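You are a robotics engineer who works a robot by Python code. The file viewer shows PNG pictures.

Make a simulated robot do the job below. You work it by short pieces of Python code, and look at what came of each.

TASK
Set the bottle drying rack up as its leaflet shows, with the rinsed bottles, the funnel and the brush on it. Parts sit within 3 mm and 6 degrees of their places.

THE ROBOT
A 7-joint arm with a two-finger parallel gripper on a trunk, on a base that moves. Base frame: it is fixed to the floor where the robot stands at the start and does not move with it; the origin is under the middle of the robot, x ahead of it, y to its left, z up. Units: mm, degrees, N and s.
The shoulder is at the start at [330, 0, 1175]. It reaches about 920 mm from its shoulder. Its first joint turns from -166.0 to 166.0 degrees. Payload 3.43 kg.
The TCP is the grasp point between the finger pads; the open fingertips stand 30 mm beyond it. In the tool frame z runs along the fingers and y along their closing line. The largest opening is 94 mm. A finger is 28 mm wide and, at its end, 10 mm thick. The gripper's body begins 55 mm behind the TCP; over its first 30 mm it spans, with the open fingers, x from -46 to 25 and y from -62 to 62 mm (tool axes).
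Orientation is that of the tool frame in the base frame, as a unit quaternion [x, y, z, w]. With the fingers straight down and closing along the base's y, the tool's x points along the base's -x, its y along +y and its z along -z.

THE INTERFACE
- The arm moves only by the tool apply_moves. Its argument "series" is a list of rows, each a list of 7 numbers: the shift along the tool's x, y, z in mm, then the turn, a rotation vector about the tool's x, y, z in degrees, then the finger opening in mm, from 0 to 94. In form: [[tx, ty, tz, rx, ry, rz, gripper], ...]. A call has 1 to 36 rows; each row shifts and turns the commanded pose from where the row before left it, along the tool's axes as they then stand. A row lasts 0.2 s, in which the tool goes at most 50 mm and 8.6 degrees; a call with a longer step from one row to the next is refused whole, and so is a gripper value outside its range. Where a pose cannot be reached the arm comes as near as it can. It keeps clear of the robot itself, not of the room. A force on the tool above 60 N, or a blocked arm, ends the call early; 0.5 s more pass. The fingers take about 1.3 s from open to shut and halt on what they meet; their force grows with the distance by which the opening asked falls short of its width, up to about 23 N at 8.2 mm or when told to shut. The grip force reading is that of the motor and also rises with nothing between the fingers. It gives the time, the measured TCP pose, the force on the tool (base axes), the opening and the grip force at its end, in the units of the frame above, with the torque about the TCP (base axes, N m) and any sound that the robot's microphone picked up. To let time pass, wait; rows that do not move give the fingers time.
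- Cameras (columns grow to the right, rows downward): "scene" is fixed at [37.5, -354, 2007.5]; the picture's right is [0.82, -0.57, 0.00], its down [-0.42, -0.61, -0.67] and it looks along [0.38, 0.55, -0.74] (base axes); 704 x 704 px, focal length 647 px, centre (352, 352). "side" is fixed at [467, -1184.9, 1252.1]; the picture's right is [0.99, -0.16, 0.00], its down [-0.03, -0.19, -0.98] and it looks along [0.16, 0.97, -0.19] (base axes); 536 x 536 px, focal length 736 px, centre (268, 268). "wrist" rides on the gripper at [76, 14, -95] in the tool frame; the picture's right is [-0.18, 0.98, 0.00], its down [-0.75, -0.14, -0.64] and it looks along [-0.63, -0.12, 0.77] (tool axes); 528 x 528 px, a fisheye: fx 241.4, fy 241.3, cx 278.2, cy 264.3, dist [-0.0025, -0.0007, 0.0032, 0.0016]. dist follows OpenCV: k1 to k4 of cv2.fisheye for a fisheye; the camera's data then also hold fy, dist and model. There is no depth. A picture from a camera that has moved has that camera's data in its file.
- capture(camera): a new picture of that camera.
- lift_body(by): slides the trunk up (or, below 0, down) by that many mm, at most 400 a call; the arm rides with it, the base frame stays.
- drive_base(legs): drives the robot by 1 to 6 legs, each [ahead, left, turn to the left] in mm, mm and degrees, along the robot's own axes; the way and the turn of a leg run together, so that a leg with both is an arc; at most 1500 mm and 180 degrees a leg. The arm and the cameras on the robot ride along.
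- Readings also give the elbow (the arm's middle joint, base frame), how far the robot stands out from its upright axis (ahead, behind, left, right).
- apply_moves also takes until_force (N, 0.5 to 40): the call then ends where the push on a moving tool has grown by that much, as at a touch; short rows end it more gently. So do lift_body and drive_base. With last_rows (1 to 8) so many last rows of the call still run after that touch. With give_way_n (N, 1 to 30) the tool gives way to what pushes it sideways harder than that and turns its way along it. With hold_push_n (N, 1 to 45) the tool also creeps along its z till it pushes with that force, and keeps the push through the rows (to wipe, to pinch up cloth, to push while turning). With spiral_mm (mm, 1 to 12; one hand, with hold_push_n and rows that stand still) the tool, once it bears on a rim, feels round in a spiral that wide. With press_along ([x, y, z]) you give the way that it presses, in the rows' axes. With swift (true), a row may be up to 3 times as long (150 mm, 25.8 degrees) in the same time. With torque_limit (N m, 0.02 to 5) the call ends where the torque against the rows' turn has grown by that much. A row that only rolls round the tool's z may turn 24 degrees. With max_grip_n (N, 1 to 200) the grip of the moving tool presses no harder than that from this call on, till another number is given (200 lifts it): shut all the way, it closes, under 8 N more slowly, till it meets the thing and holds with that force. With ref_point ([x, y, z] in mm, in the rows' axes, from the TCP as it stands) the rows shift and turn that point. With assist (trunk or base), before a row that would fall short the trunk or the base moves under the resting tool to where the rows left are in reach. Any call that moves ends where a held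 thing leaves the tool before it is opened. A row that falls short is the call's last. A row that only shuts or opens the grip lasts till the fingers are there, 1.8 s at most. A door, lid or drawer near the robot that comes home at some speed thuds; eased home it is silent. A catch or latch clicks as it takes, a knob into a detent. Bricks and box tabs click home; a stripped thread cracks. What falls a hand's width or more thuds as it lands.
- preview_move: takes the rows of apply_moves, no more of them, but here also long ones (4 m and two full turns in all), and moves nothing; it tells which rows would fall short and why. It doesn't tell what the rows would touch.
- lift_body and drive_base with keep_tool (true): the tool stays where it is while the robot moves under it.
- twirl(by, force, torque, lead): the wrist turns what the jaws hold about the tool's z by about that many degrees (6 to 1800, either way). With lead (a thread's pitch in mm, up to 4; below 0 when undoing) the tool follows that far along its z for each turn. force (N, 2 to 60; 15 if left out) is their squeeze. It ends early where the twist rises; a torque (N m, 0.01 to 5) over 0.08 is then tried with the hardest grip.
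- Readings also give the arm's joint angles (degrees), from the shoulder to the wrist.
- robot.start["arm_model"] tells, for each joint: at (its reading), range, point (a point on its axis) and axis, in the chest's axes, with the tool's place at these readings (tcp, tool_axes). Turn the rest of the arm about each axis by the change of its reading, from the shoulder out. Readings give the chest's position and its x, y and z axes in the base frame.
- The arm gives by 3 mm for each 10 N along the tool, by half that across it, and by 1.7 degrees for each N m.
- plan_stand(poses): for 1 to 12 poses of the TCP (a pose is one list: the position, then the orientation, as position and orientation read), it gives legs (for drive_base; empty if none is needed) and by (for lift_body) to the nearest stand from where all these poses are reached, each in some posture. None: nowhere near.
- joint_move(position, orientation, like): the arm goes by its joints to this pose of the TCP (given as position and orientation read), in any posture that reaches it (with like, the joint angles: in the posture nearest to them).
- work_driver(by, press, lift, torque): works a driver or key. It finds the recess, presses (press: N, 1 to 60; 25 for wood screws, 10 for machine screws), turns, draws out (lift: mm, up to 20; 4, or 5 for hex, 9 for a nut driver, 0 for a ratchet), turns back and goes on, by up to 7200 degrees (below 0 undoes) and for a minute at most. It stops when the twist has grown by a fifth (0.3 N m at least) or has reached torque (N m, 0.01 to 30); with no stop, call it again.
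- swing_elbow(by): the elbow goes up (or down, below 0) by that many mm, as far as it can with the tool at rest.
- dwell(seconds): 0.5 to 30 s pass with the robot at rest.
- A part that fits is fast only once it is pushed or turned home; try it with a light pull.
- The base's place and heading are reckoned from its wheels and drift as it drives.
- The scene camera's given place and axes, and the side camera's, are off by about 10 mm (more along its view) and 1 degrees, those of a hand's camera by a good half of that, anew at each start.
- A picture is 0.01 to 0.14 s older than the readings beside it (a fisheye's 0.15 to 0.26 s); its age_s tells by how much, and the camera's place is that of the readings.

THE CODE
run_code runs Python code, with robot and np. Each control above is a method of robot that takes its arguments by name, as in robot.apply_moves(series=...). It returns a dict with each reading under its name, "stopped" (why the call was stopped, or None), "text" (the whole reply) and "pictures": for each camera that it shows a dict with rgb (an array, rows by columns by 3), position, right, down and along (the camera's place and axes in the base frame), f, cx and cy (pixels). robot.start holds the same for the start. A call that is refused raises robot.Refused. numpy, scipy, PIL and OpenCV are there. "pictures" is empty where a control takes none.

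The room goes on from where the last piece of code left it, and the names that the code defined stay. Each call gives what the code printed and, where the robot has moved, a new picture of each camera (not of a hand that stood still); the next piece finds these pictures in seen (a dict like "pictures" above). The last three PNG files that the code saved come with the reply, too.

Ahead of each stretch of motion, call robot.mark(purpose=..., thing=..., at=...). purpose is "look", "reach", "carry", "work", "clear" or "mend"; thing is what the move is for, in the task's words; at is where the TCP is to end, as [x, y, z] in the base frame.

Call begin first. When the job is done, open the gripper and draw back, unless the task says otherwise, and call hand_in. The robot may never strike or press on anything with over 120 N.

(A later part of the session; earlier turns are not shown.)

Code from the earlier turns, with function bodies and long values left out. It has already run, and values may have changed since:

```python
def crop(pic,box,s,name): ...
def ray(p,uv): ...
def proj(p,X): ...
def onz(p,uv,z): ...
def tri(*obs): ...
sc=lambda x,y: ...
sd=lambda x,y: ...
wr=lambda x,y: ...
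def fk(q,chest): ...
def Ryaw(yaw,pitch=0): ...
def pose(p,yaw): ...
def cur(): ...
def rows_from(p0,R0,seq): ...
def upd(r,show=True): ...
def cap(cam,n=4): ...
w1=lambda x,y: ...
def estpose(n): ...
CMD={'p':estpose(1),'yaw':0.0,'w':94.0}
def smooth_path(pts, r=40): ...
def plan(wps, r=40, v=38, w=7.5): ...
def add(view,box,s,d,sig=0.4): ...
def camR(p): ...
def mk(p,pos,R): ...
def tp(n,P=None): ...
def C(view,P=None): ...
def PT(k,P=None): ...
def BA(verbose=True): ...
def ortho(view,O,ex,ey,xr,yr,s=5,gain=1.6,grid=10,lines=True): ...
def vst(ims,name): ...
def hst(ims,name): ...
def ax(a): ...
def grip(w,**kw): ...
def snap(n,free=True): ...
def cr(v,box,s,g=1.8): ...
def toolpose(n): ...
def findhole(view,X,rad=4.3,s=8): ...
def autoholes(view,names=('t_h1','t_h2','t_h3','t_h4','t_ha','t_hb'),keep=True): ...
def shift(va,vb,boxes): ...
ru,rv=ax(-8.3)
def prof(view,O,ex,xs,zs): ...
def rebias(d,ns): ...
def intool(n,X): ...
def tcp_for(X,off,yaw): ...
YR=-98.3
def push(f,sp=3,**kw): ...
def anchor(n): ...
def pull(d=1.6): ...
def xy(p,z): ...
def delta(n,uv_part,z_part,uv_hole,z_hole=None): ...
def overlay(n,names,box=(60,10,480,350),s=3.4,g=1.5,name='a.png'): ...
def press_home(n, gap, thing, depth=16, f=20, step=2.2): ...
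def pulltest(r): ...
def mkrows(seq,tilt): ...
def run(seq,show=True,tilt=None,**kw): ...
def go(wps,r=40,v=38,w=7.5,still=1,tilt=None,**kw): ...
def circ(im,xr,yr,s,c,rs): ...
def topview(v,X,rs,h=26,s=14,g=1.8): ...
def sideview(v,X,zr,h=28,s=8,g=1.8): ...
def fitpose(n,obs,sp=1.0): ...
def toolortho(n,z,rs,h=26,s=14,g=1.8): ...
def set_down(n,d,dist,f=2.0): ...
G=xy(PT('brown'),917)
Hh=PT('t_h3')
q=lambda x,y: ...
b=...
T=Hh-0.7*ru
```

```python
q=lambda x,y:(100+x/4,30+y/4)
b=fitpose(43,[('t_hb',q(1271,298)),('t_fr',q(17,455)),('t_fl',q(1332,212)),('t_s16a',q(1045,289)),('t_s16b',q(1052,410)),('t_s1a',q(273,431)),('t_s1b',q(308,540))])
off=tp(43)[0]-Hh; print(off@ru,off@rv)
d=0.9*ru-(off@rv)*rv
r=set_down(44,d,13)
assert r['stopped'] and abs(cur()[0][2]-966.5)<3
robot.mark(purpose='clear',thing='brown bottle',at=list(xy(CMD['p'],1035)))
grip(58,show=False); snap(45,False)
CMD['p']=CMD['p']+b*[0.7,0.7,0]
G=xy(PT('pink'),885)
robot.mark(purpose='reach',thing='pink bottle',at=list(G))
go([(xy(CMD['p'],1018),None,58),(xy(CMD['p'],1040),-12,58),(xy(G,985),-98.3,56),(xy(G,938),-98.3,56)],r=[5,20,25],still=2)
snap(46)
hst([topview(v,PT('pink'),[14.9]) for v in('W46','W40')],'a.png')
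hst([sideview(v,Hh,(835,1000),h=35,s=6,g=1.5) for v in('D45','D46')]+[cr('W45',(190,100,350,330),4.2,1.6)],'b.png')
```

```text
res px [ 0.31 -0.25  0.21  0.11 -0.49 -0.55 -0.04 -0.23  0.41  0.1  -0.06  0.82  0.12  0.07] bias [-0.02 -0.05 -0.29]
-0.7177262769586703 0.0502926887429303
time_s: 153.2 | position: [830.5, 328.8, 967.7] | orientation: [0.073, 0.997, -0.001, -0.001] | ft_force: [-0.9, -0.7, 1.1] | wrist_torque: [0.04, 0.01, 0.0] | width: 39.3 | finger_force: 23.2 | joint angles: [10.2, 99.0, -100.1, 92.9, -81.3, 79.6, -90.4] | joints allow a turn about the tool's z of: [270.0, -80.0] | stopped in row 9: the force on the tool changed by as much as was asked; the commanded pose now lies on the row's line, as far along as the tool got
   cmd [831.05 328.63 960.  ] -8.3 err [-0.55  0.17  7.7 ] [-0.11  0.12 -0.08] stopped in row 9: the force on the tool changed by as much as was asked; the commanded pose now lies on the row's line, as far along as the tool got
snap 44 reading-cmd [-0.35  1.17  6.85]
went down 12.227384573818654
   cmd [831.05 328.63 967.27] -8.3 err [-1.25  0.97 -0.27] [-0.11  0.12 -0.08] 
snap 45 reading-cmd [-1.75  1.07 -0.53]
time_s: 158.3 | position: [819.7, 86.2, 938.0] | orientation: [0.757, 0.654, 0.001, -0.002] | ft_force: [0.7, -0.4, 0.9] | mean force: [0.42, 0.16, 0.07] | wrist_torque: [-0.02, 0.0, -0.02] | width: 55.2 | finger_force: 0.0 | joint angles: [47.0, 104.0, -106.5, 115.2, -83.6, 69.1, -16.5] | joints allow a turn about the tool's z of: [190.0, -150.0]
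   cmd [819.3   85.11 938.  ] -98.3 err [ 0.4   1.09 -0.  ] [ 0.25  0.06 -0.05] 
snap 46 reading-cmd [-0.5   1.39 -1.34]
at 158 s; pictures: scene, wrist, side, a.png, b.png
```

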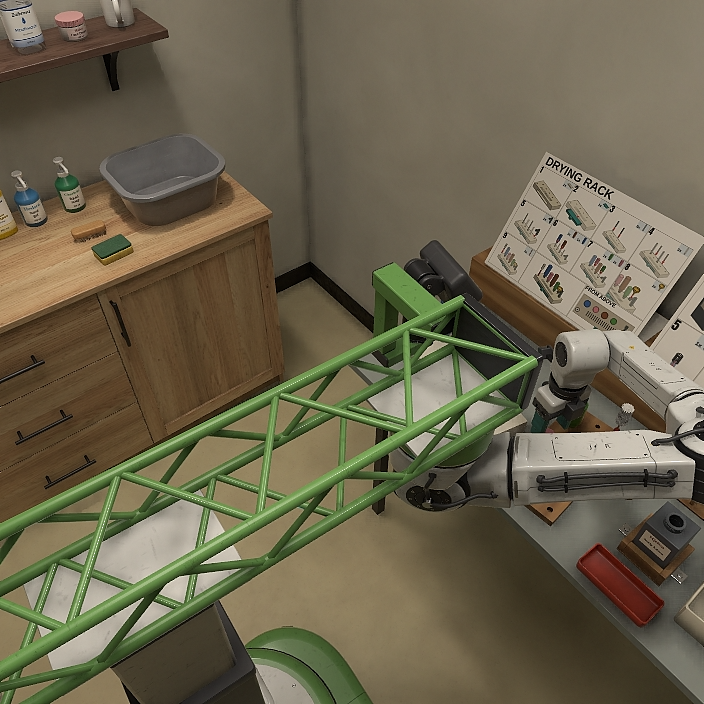

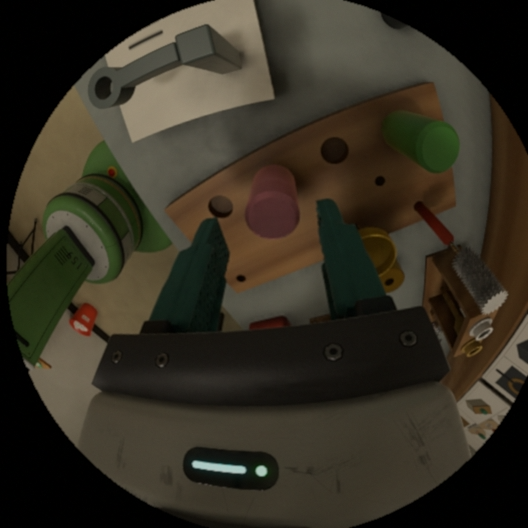

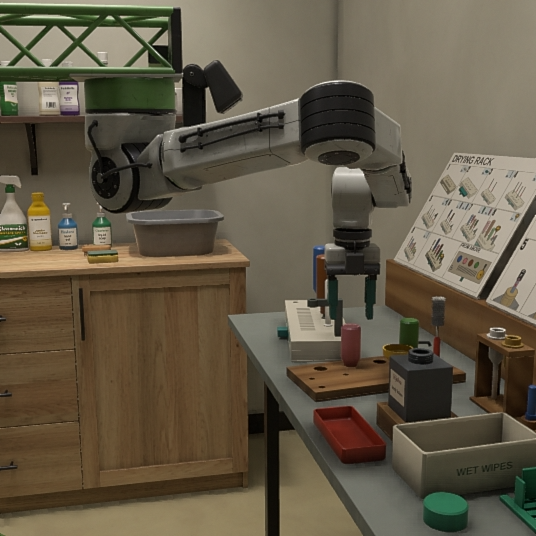

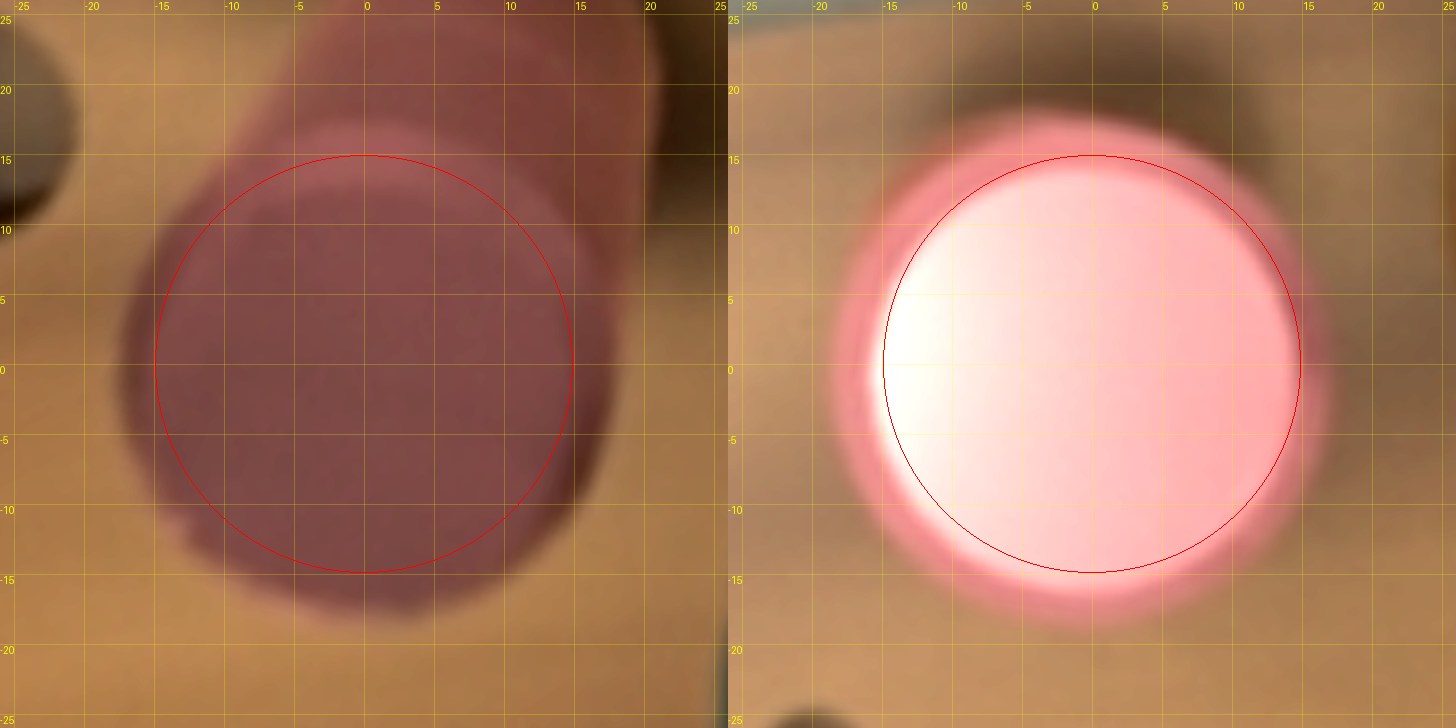

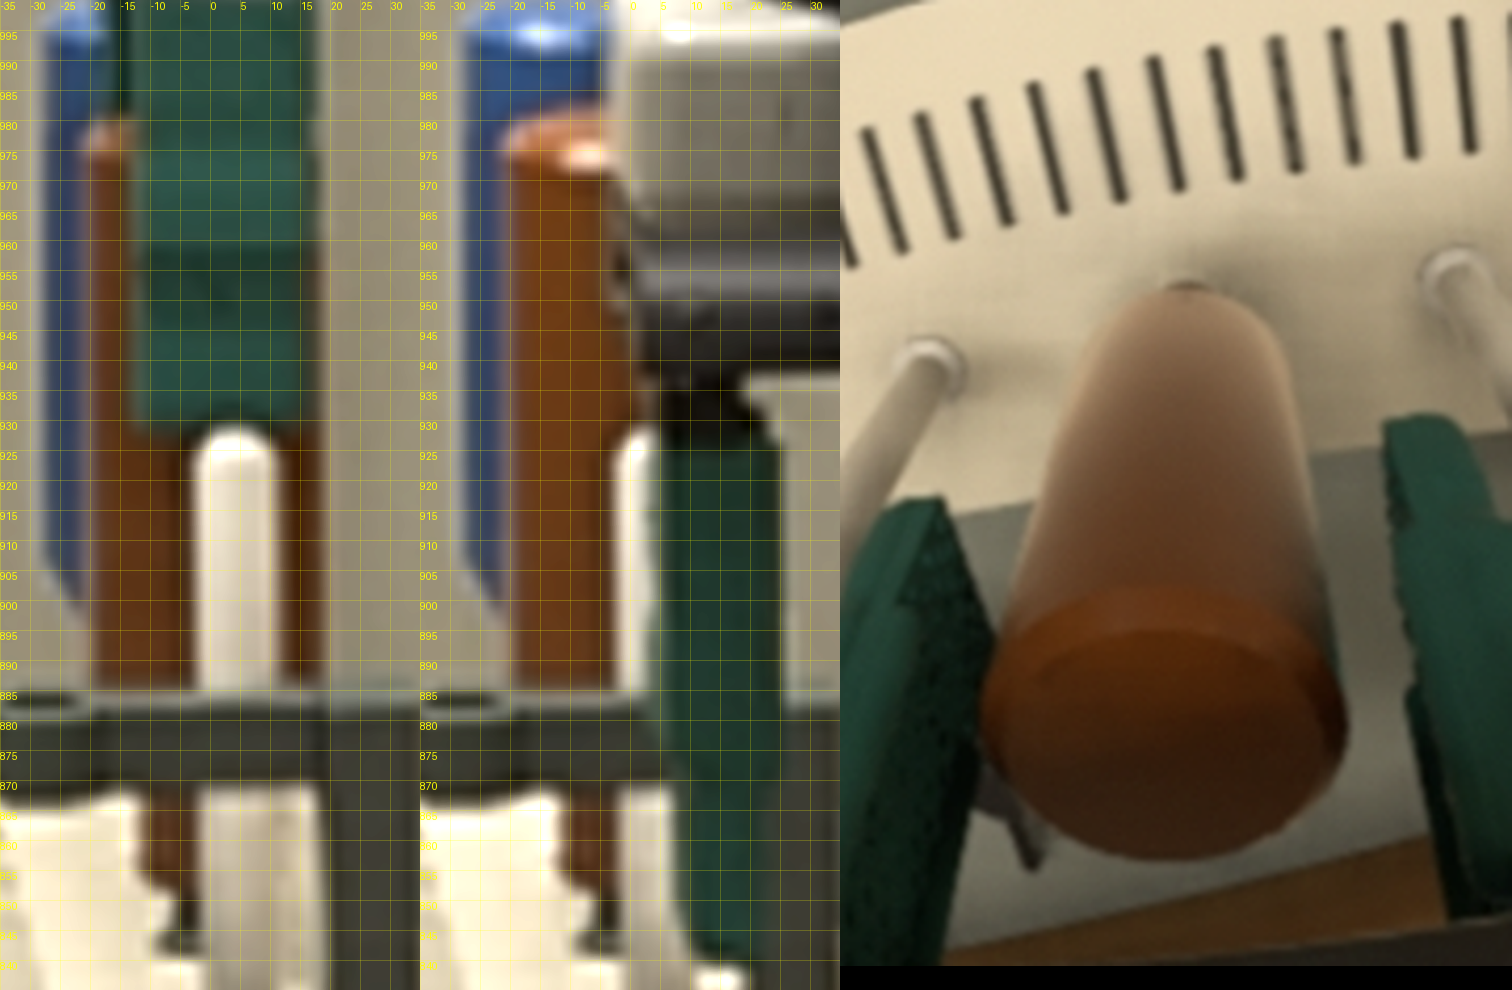

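```python
CMD['p']=CMD['p']+[-0.1,2.2,-0.5]; CMD['e']=np.array([0.1,0.1,0])
G=xy(PT('pink')+[-0.2,-0.6,0],886)
go([(G,-98.3,56)],v=28,still=0,show=False)
grip(0); snap(47)
Hh=PT('t_h2')
robot.mark(purpose='carry',thing='pink bottle',at=list(xy(Hh,937)))
go([(xy(G,1040),None,0),(xy(PT('t_ha')+[0,30,0],1082),None,0),(xy(Hh,1082),None,0),(xy(Hh,1040),None,0)],r=[35,50,16],v=36,still=2)
snap(48)
hst([toolortho(48,-4.7,[14.9]),toolortho(48,54,[17.8])],'a.png')
sideview('D48',Hh,(900,1060),h=35,s=7,g=1.5).save('b.png')
cr('W48',(130,30,400,300),4.5,1.4).save('c.png')
autoholes('W48',('t_hb',),keep=False)
```

```text
cmd [819.1   84.51 886.  ] -98.3 err [-1.9  -1.51 -0.7 ] [ 0.25  0.06 -0.05] 
time_s: 160.7 | position: [817.5, 82.6, 885.4] | orientation: [0.757, 0.653, 0.001, 0.0] | ft_force: [0.4, -0.1, 0.6] | mean force: [0.08, -0.27, 0.37] | wrist_torque: [0.03, 0.0, -0.03] | width: 34.5 | finger_force: 22.9 | joint angles: [45.4, 99.7, -111.7, 114.1, -89.9, 66.1, -14.6] | joints allow a turn about the tool's z of: [190.0, -150.0]
   cmd [819.1   84.51 886.  ] -98.3 err [-1.6  -1.91 -0.6 ] [ 0.07 -0.09 -0.14] 
snap 47 reading-cmd [-2.13 -0.73 -0.27]
time_s: 164.4 | position: [839.1, 385.3, 1039.8] | orientation: [0.757, 0.653, 0.001, 0.0] | ft_force: [-0.8, -0.7, -0.1] | mean force: [-0.41, 0.19, -0.26] | wrist_torque: [-0.01, 0.01, 0.01] | width: 34.5 | finger_force: 23.1 | joint angles: [2.0, 104.1, -96.5, 82.0, -75.4, 85.5, -2.9] | joints allow a turn about the tool's z of: [180.0, -170.0]
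   cmd [ 839.62  387.98 1040.  ] -98.3 err [-0.52 -2.68 -0.2 ] [ 0.07 -0.09 -0.14] 
snap 48 reading-cmd [-0.2  -1.96 -1.27]
W48 t_hb [-0.44  0.73  0.  ] dia 12.6
at 164 s; pictures: scene, wrist, side, a.png, b.png, c.png
```

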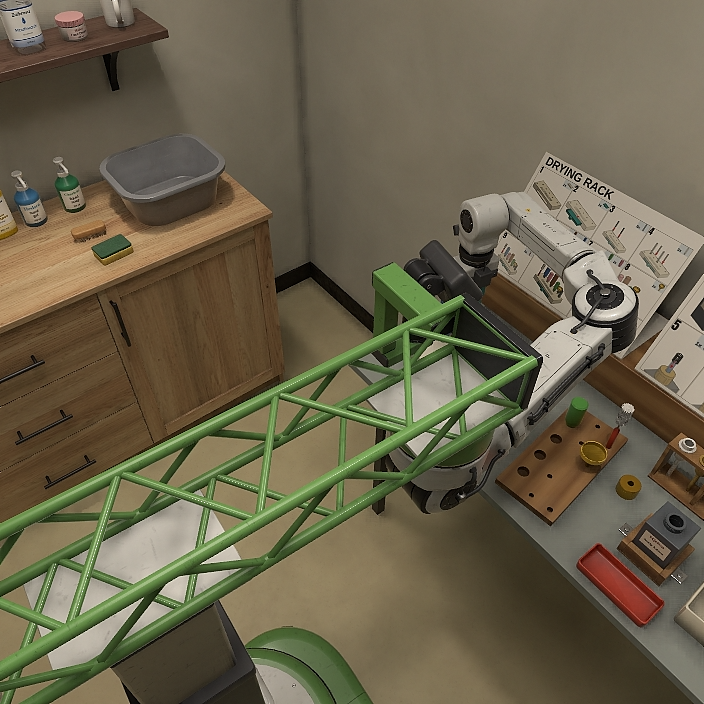

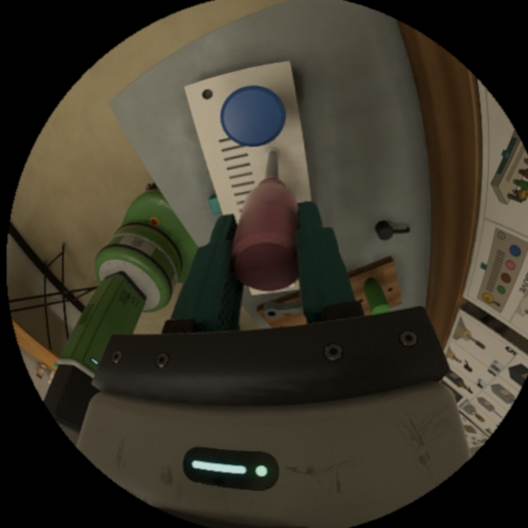

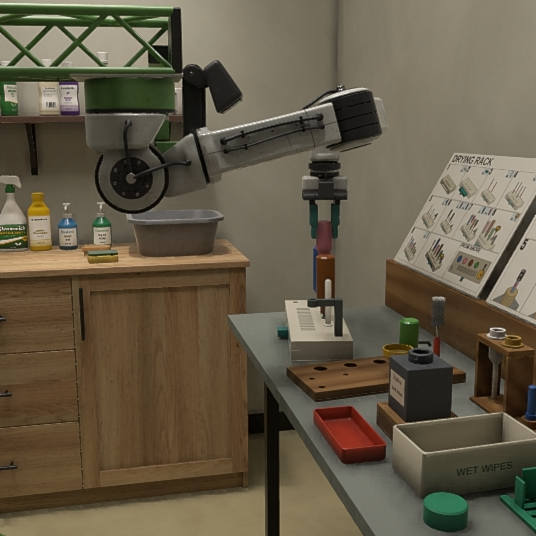

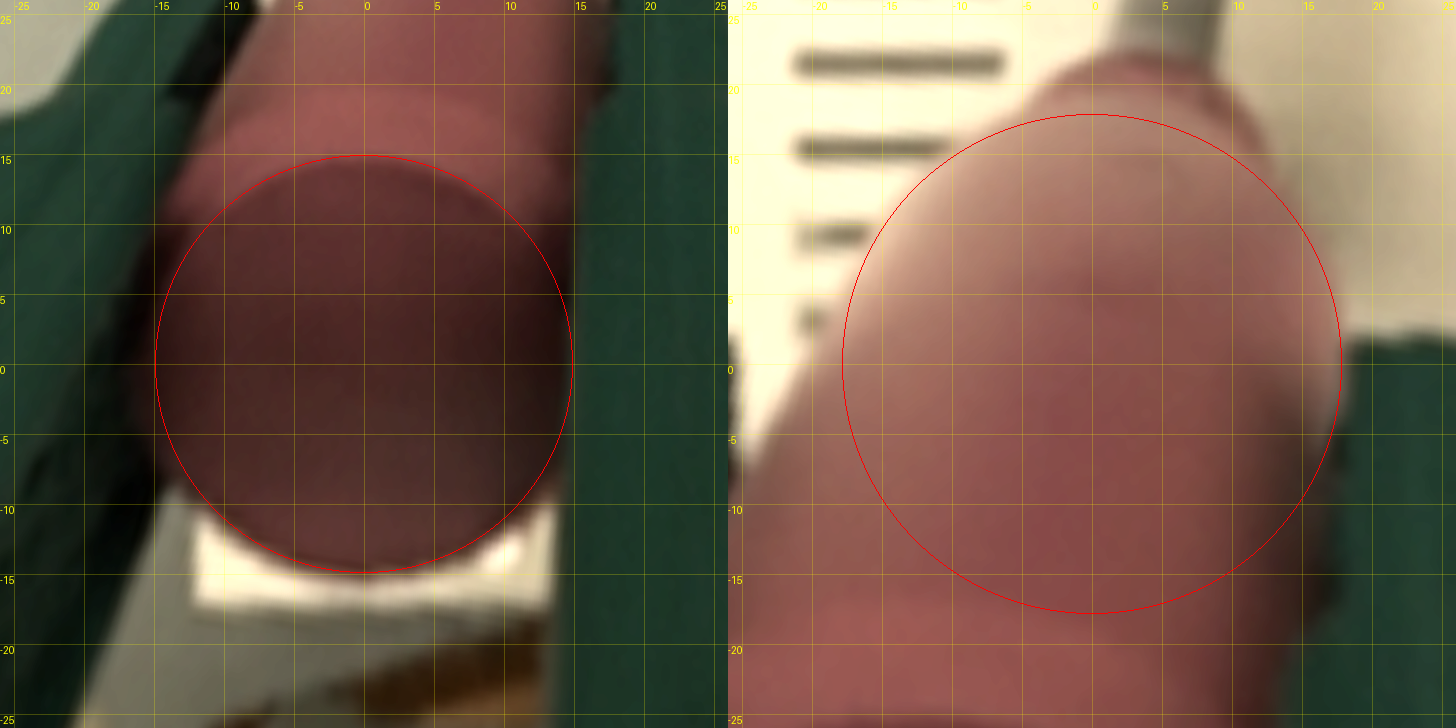

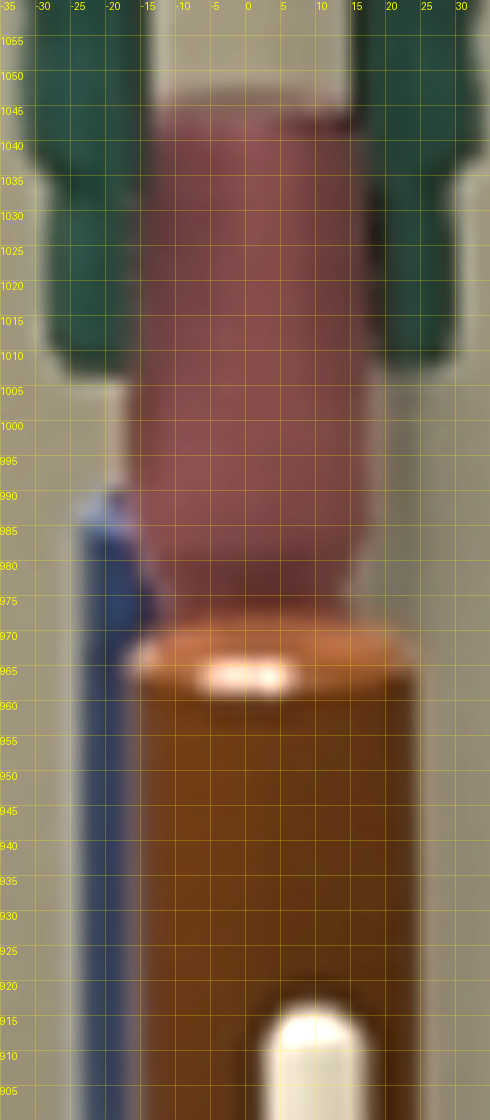

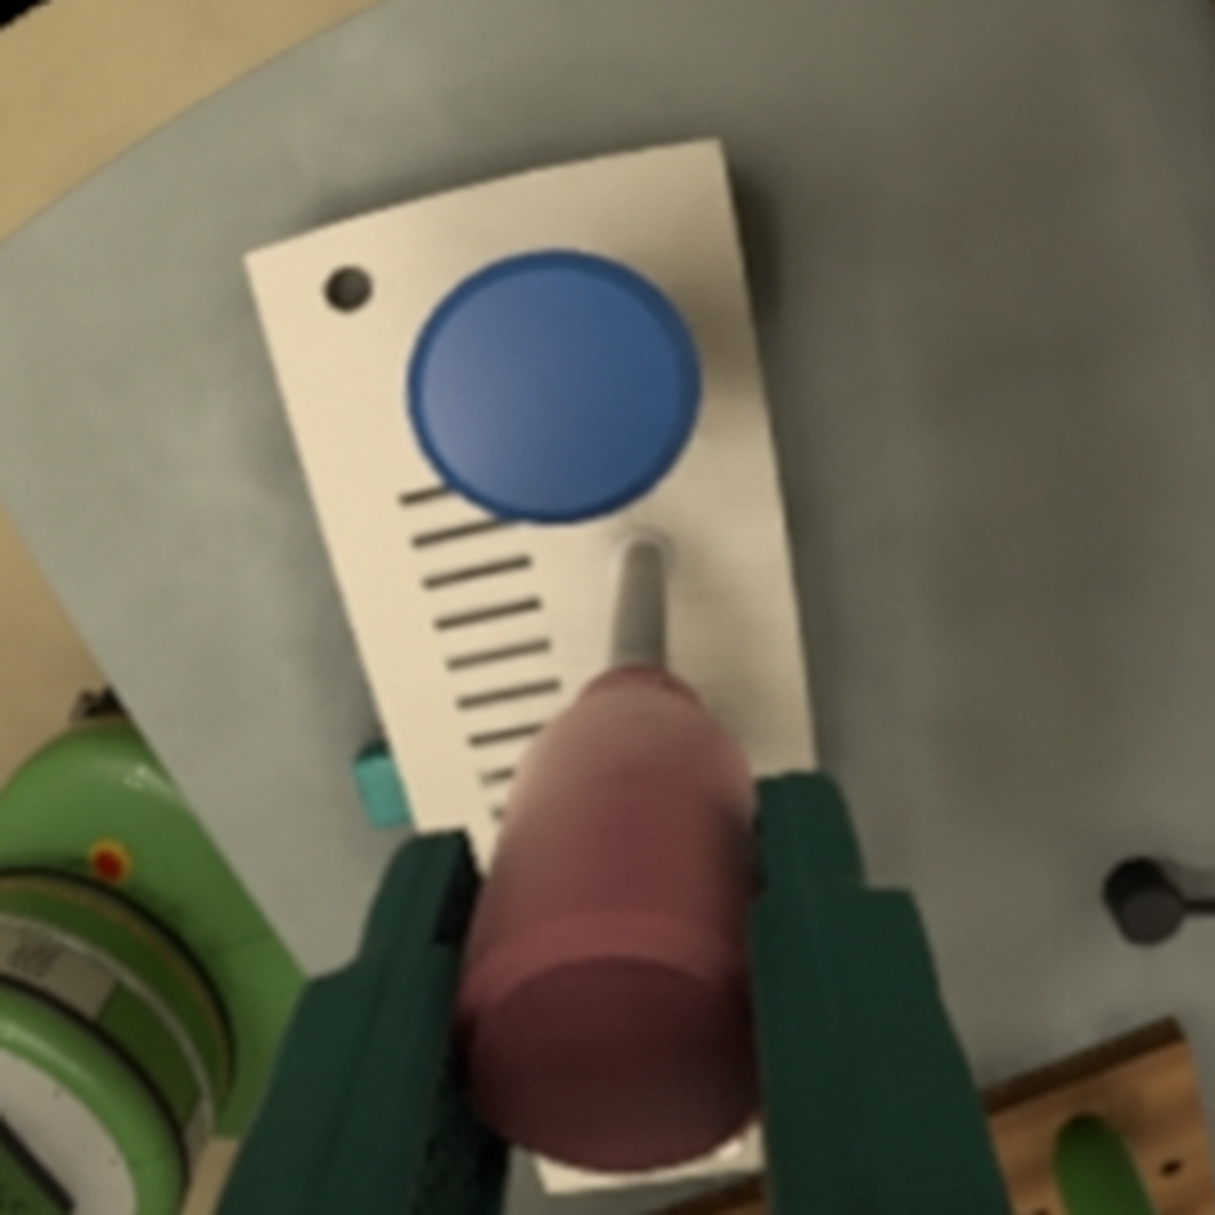

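```python
q=lambda x,y:(130+x/4.5,30+y/4.5)
b=fitpose(48,[(PT('t_h2')+[0,0,1.5],q(644,560)),('t_hb',q(348,289)),('t_fl',q(243,257)),('t_bl',q(721,138)),('t_s16a',q(400,500))])
BLUE=onz(C('W48'),q(553,387),977.5); print('blue off its peg',BLUE-PT('t_h1'))
CMD['p']=CMD['p']+b*[1,1,0]
T=Hh+0.4*rv
go([(xy(T,1030),None,0),(xy(T,950),None,0)],r=6,v=24,still=2)
snap(49)
sideview('D49',Hh,(870,1030),h=45,s=6,g=1.5).save('b.png')
cr('W49',(100,20,400,320),4.2,1.4).save('c.png')
autoholes('W49',('t_hb',),keep=False)
```

```text
res px [ 0.13  0.21 -0.06  0.03  0.1  -0.14 -0.32 -0.1   0.31  0.08] bias [ 0.2  -1.88 -0.82]
blue off its peg [  1.58  -0.07 135.07]
time_s: 166.1 | position: [839.7, 389.4, 949.9] | orientation: [0.757, 0.653, 0.001, 0.0] | ft_force: [-0.3, 1.3, -0.5] | mean force: [-0.15, 0.17, -0.34] | wrist_torque: [-0.01, 0.02, 0.04] | width: 34.5 | finger_force: 22.9 | joint angles: [0.9, 97.1, -102.1, 82.4, -81.5, 78.9, -1.5] | joints allow a turn about the tool's z of: [180.0, -170.0]
   cmd [839.56 387.59 950.  ] -98.3 err [ 0.14  1.81 -0.1 ] [ 0.07 -0.09 -0.14] 
snap 49 reading-cmd [-0.24  1.93  0.13]
at 166 s; pictures: scene, wrist, side, b.png, c.png
```

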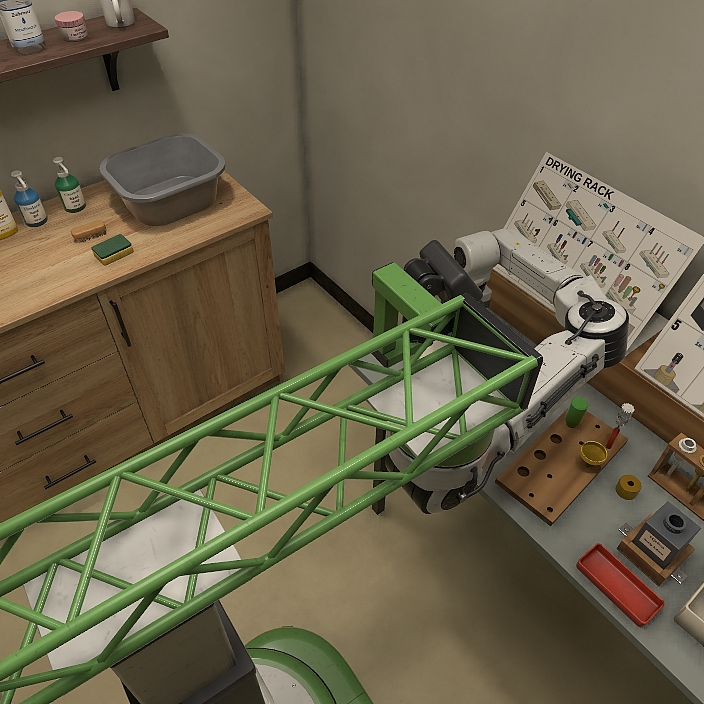

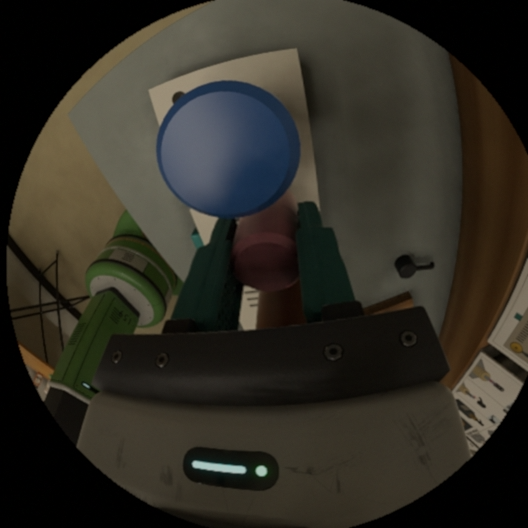

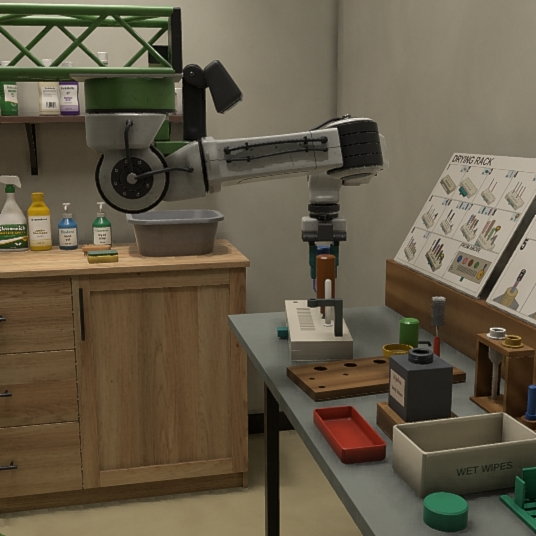

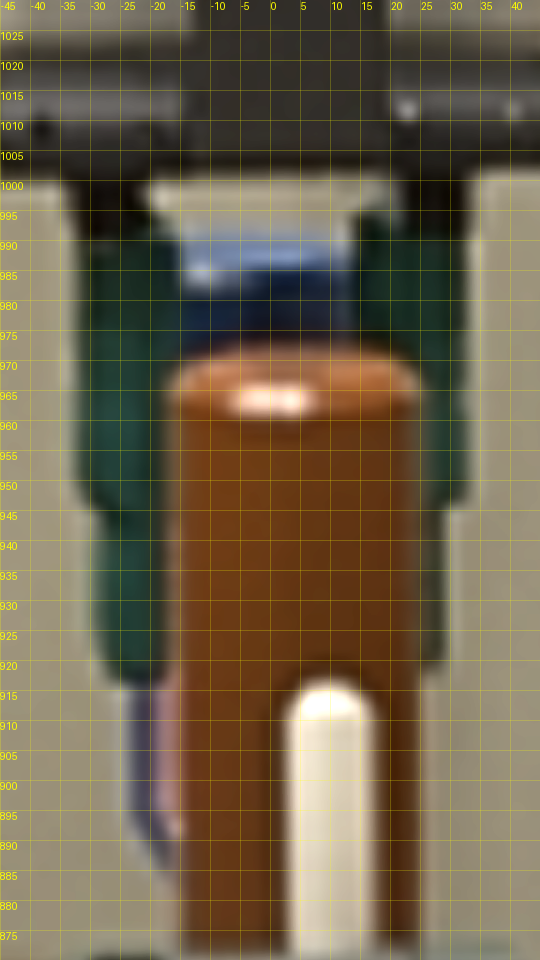

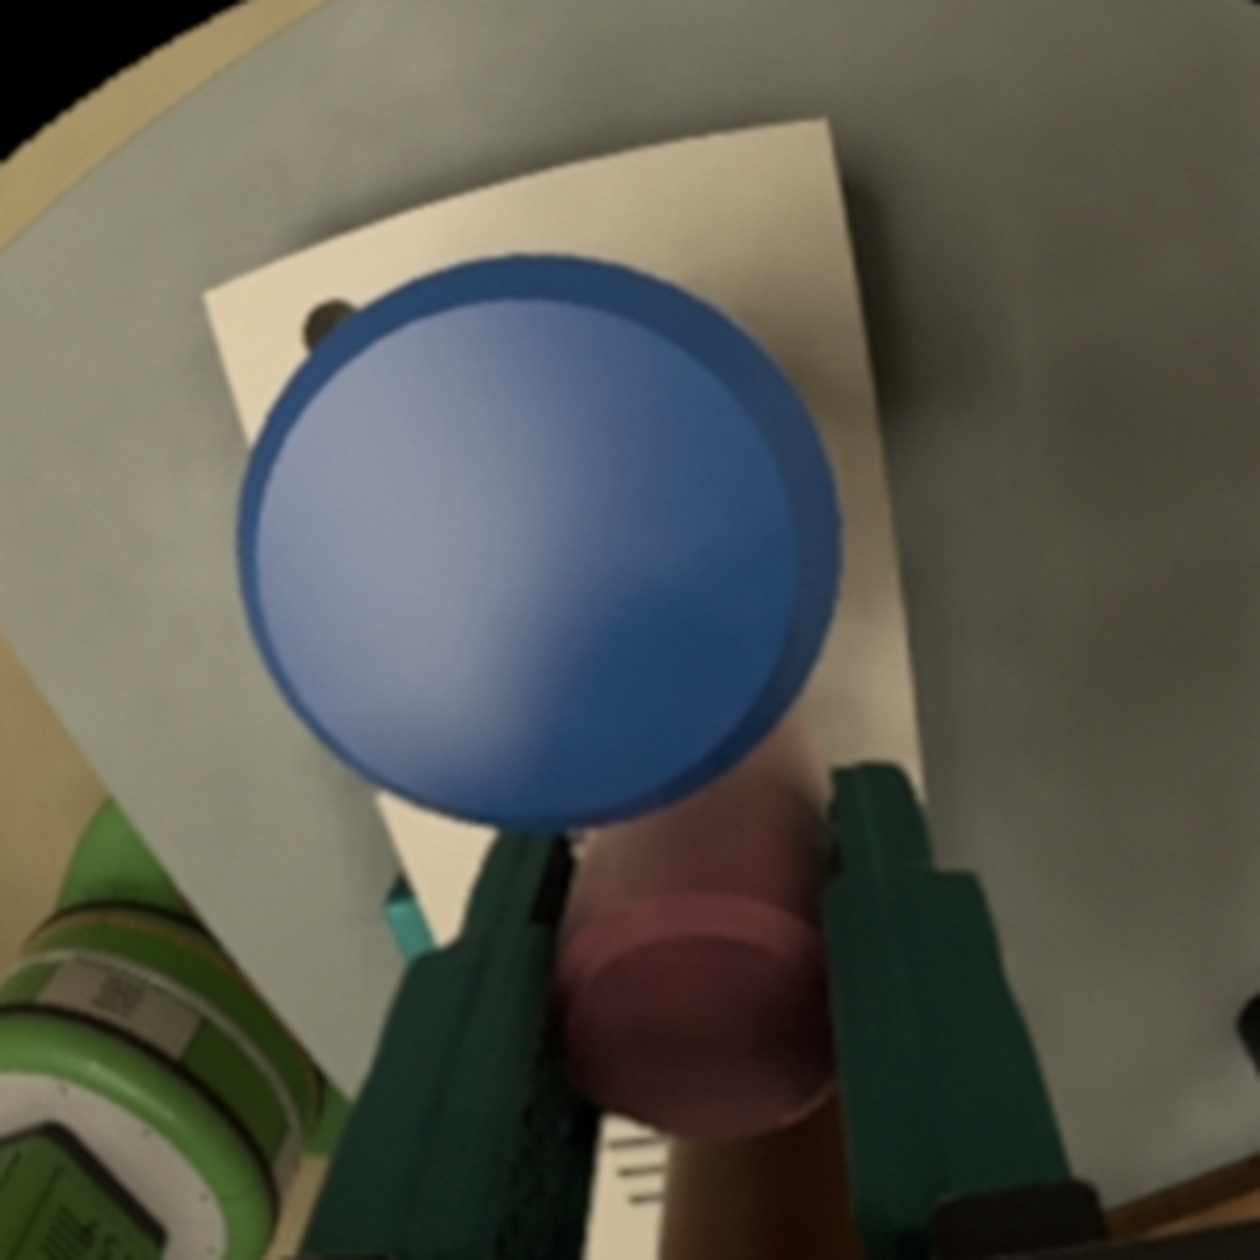

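```python
q=lambda x,y:(100+x/4.2,20+y/4.2)
b=fitpose(49,[('t_fl',q(202,295)),('t_bl',q(828,118))])
off=tp(49)[0]-Hh; print(off@ru,off@rv)
d=-0.5*(off@ru)*ru+(0.4-off@rv)*rv
assert np.linalg.norm(d)<3
topview('W49',xy(PT('t_h1'),977.5),[16.7],s=20).save('c.png')
r=set_down(50,d,14)
assert r['stopped'] and abs(cur()[0][2]-936)<3.5
robot.mark(purpose='clear',thing='pink bottle',at=list(xy(CMD['p'],1035)))
grip(54,show=False); snap(51,False)
CMD['p']=CMD['p']+b*[0.7,0.7,0]
G=xy(PT('green'),886)
robot.mark(purpose='reach',thing='green bottle',at=list(G))
go([(xy(CMD['p'],1036),None,54),(xy(PT('t_h4')+40*ru,1026),None,54),(xy(G,985),-90,54),(xy(G,938),-90,54)],r=[20,60,25],still=2)
snap(52)
hst([topview(v,PT('green'),[14.9]) for v in('W52','W26')],'a.png')
hst([toolortho(50,-5.5,[14.9],g=2.5),toolortho(51,-5.5,[14.9],g=2.5)],'b.png')
```

```text
res px [ 0.16  0.08 -0.09 -0.08] bias [-0.2   0.67 -0.49]
-0.2969353589543537 -0.23661354648160005
time_s: 168.3 | position: [838.2, 387.0, 936.1] | orientation: [0.757, 0.653, 0.001, 0.0] | ft_force: [-0.3, -0.1, 1.4] | wrist_torque: [0.01, 0.01, 0.01] | width: 34.5 | finger_force: 23.0 | joint angles: [0.7, 95.9, -103.0, 82.4, -82.4, 77.9, -1.4] | joints allow a turn about the tool's z of: [180.0, -170.0] | stopped in row 8: the force on the tool changed by as much as was asked; the commanded pose now lies on the row's line, as far along as the tool got
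   cmd [839.62 386.94 928.  ] -98.3 err [-1.42  0.06  8.1 ] [ 0.07 -0.09 -0.14] stopped in row 8: the force on the tool changed by as much as was asked; the commanded pose now lies on the row's line, as far along as the tool got
snap 50 reading-cmd [-1.49  0.79  7.78]
went down 13.95840552238758
   cmd [839.62 386.94 935.94] -98.3 err [-0.32  0.56 -1.04] [ 0.07 -0.09 -0.14] 
snap 51 reading-cmd [-0.34  1.19 -0.91]
time_s: 172.5 | position: [937.6, 105.8, 938.0] | orientation: [0.708, 0.706, 0.003, 0.001] | ft_force: [0.0, 0.4, 0.4] | mean force: [0.03, 0.0, -0.33] | wrist_torque: [0.0, -0.04, -0.02] | width: 53.6 | finger_force: 0.2 | joint angles: [37.7, 95.5, -101.0, 90.1, -84.6, 78.8, -38.5] | joints allow a turn about the tool's z of: [210.0, -130.0]
   cmd [937.43 105.16 938.  ] -90.0 err [0.17 0.64 0.  ] [ 0.16 -0.32 -0.16] 
snap 52 reading-cmd [-0.27  1.34 -0.2 ]
at 173 s; pictures: scene, wrist, side, c.png, a.png, b.png
```

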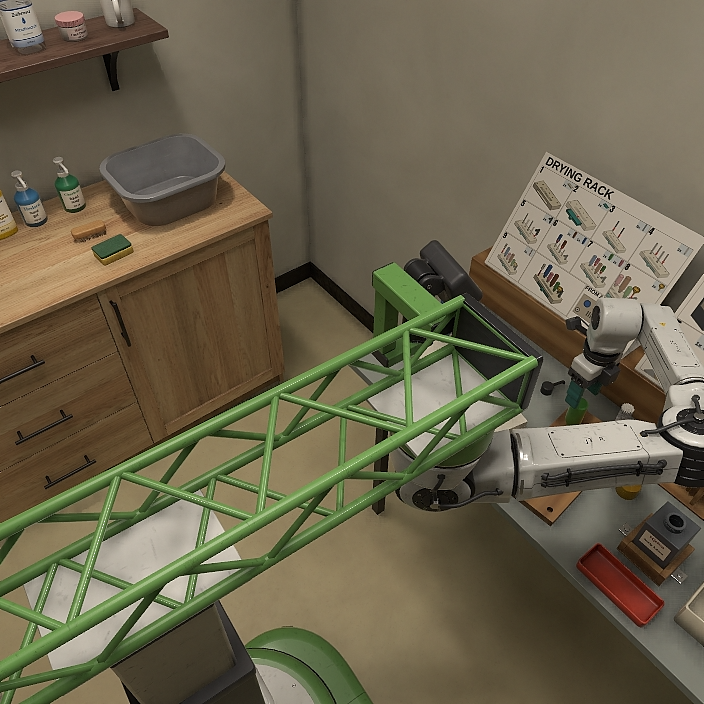

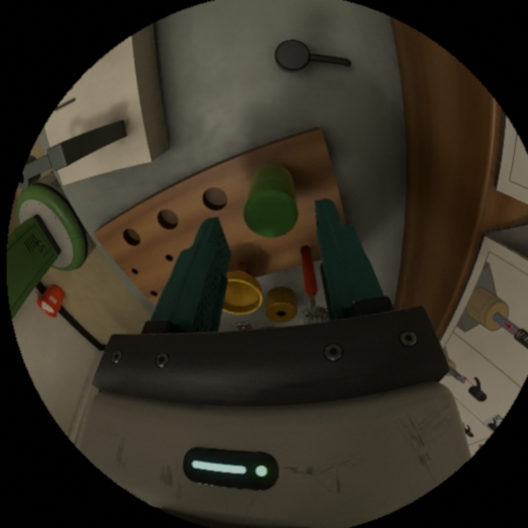

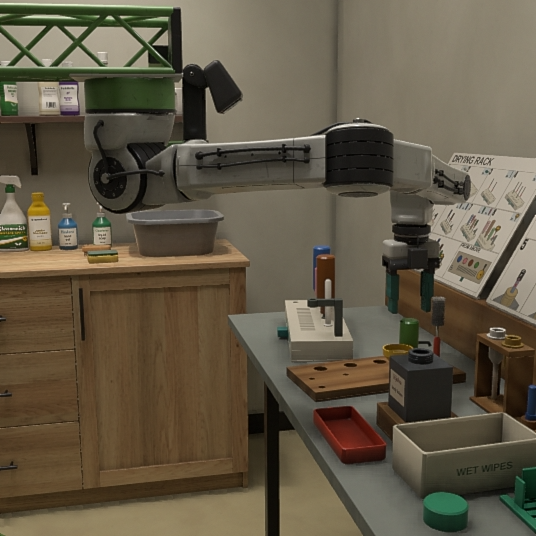

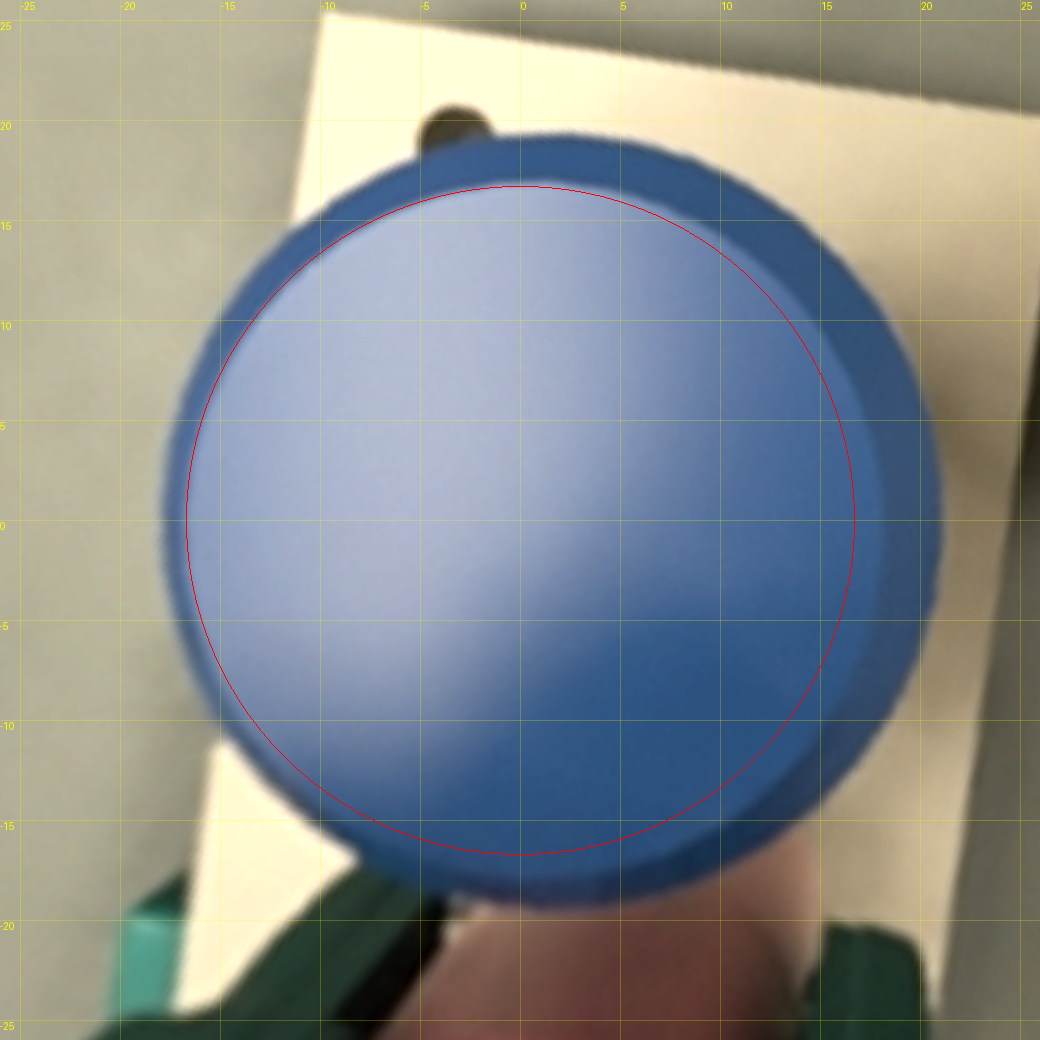

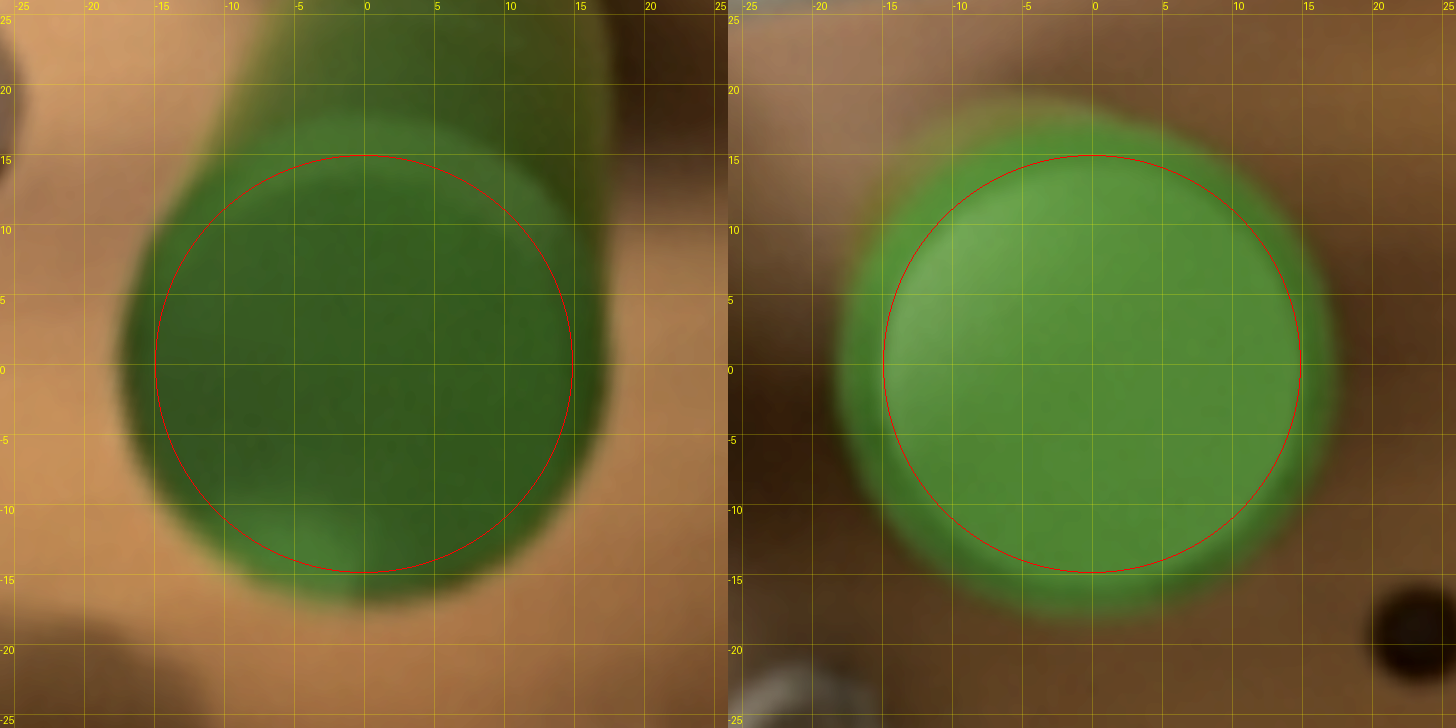

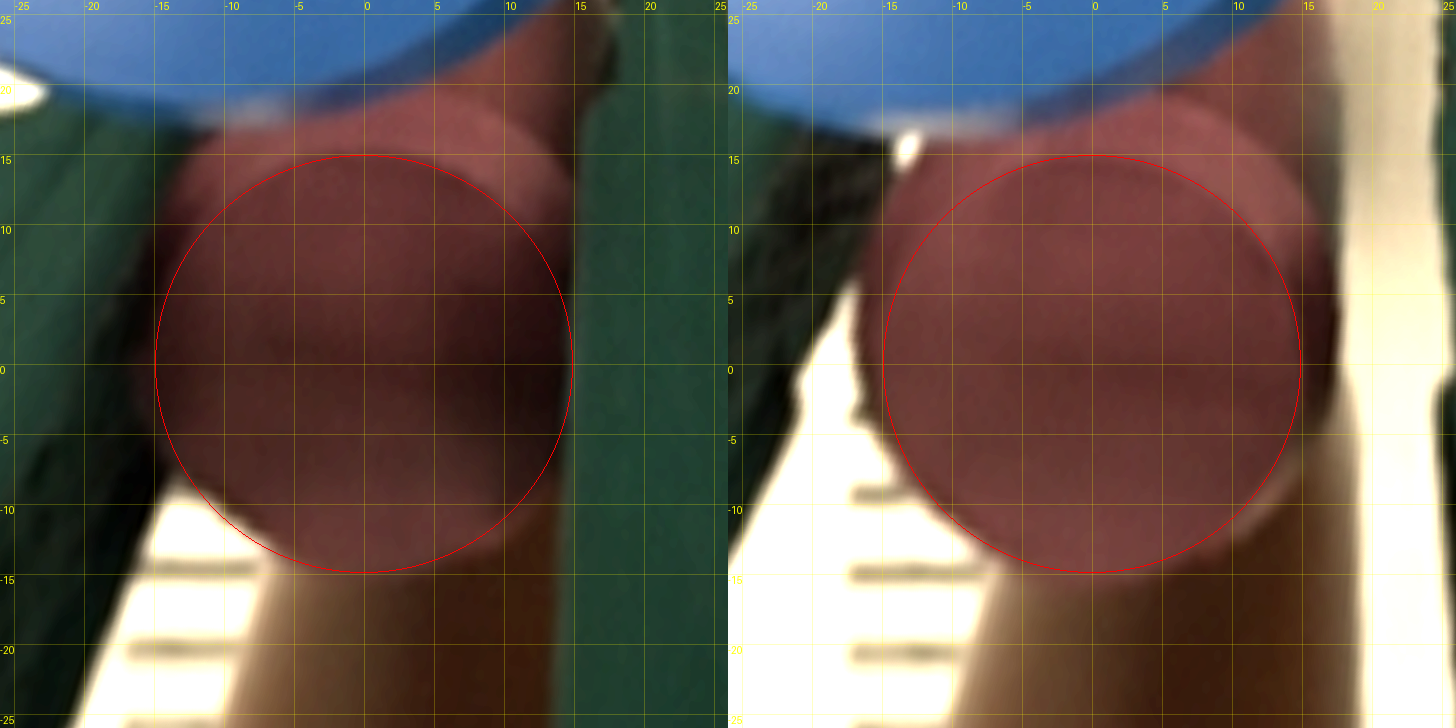

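```python
CMD['p']=CMD['p']+[0.2,1.6,-0.1]; CMD['e']=np.array([0.07,-0.12,-0.1])
G=xy(PT('green')+[-0.1,-0.4,0],886)
go([(G,-90,54)],v=28,still=0,show=False)
grip(0); snap(53)
Hh=PT('t_h4')
robot.mark(purpose='carry',thing='green bottle',at=list(xy(Hh,936)))
go([(xy(G,1010),None,0),(xy(0.5*(G+Hh),1043),-95,0),(xy(Hh,1041),YR,0)],r=[40,45],v=34,still=2)
snap(54)
hst([toolortho(54,-5,[14.9]),toolortho(54,54,[17.8])],'a.png')
sideview('D54',Hh,(900,1060),h=35,s=7,g=1.5).save('b.png')
cr('W54',(130,0,400,300),4.2,1.4).save('c.png')
autoholes('W54',('t_hb',),keep=False)
```

```text
cmd [937.33 104.76 886.  ] -90.0 err [ 0.47 -1.46  1.7 ] [ 0.16 -0.16 -0.08] 
time_s: 174.9 | position: [937.6, 103.8, 888.0] | orientation: [0.707, 0.707, 0.0, 0.001] | ft_force: [0.4, -0.2, 0.5] | mean force: [-0.04, -0.28, 0.4] | wrist_torque: [0.0, 0.0, -0.01] | width: 34.5 | finger_force: 23.4 | joint angles: [36.9, 91.5, -104.7, 88.6, -88.3, 75.4, -38.6] | joints allow a turn about the tool's z of: [210.0, -130.0]
   cmd [937.33 104.76 886.  ] -90.0 err [ 0.27 -0.96  2.  ] [-0.08 -0.08 -0.  ] 
snap 53 reading-cmd [-0.06 -0.28  1.69]
time_s: 178.0 | position: [822.3, 267.4, 1040.6] | orientation: [0.756, 0.655, -0.001, 0.0] | ft_force: [0.2, 0.2, -0.2] | mean force: [0.0, -0.16, -0.29] | wrist_torque: [-0.01, 0.04, -0.03] | width: 34.5 | finger_force: 22.7 | joint angles: [20.8, 106.6, -94.4, 101.2, -74.3, 82.7, -3.0] | joints allow a turn about the tool's z of: [140.0, -170.0]
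   cmd [ 822.05  269.06 1041.  ] -98.3 err [ 0.25 -1.66 -0.4 ] [-0.07  0.09  0.11] 
snap 54 reading-cmd [-0.02 -1.16 -0.88]
at 178 s; pictures: scene, wrist, side, a.png, b.png, c.png
```

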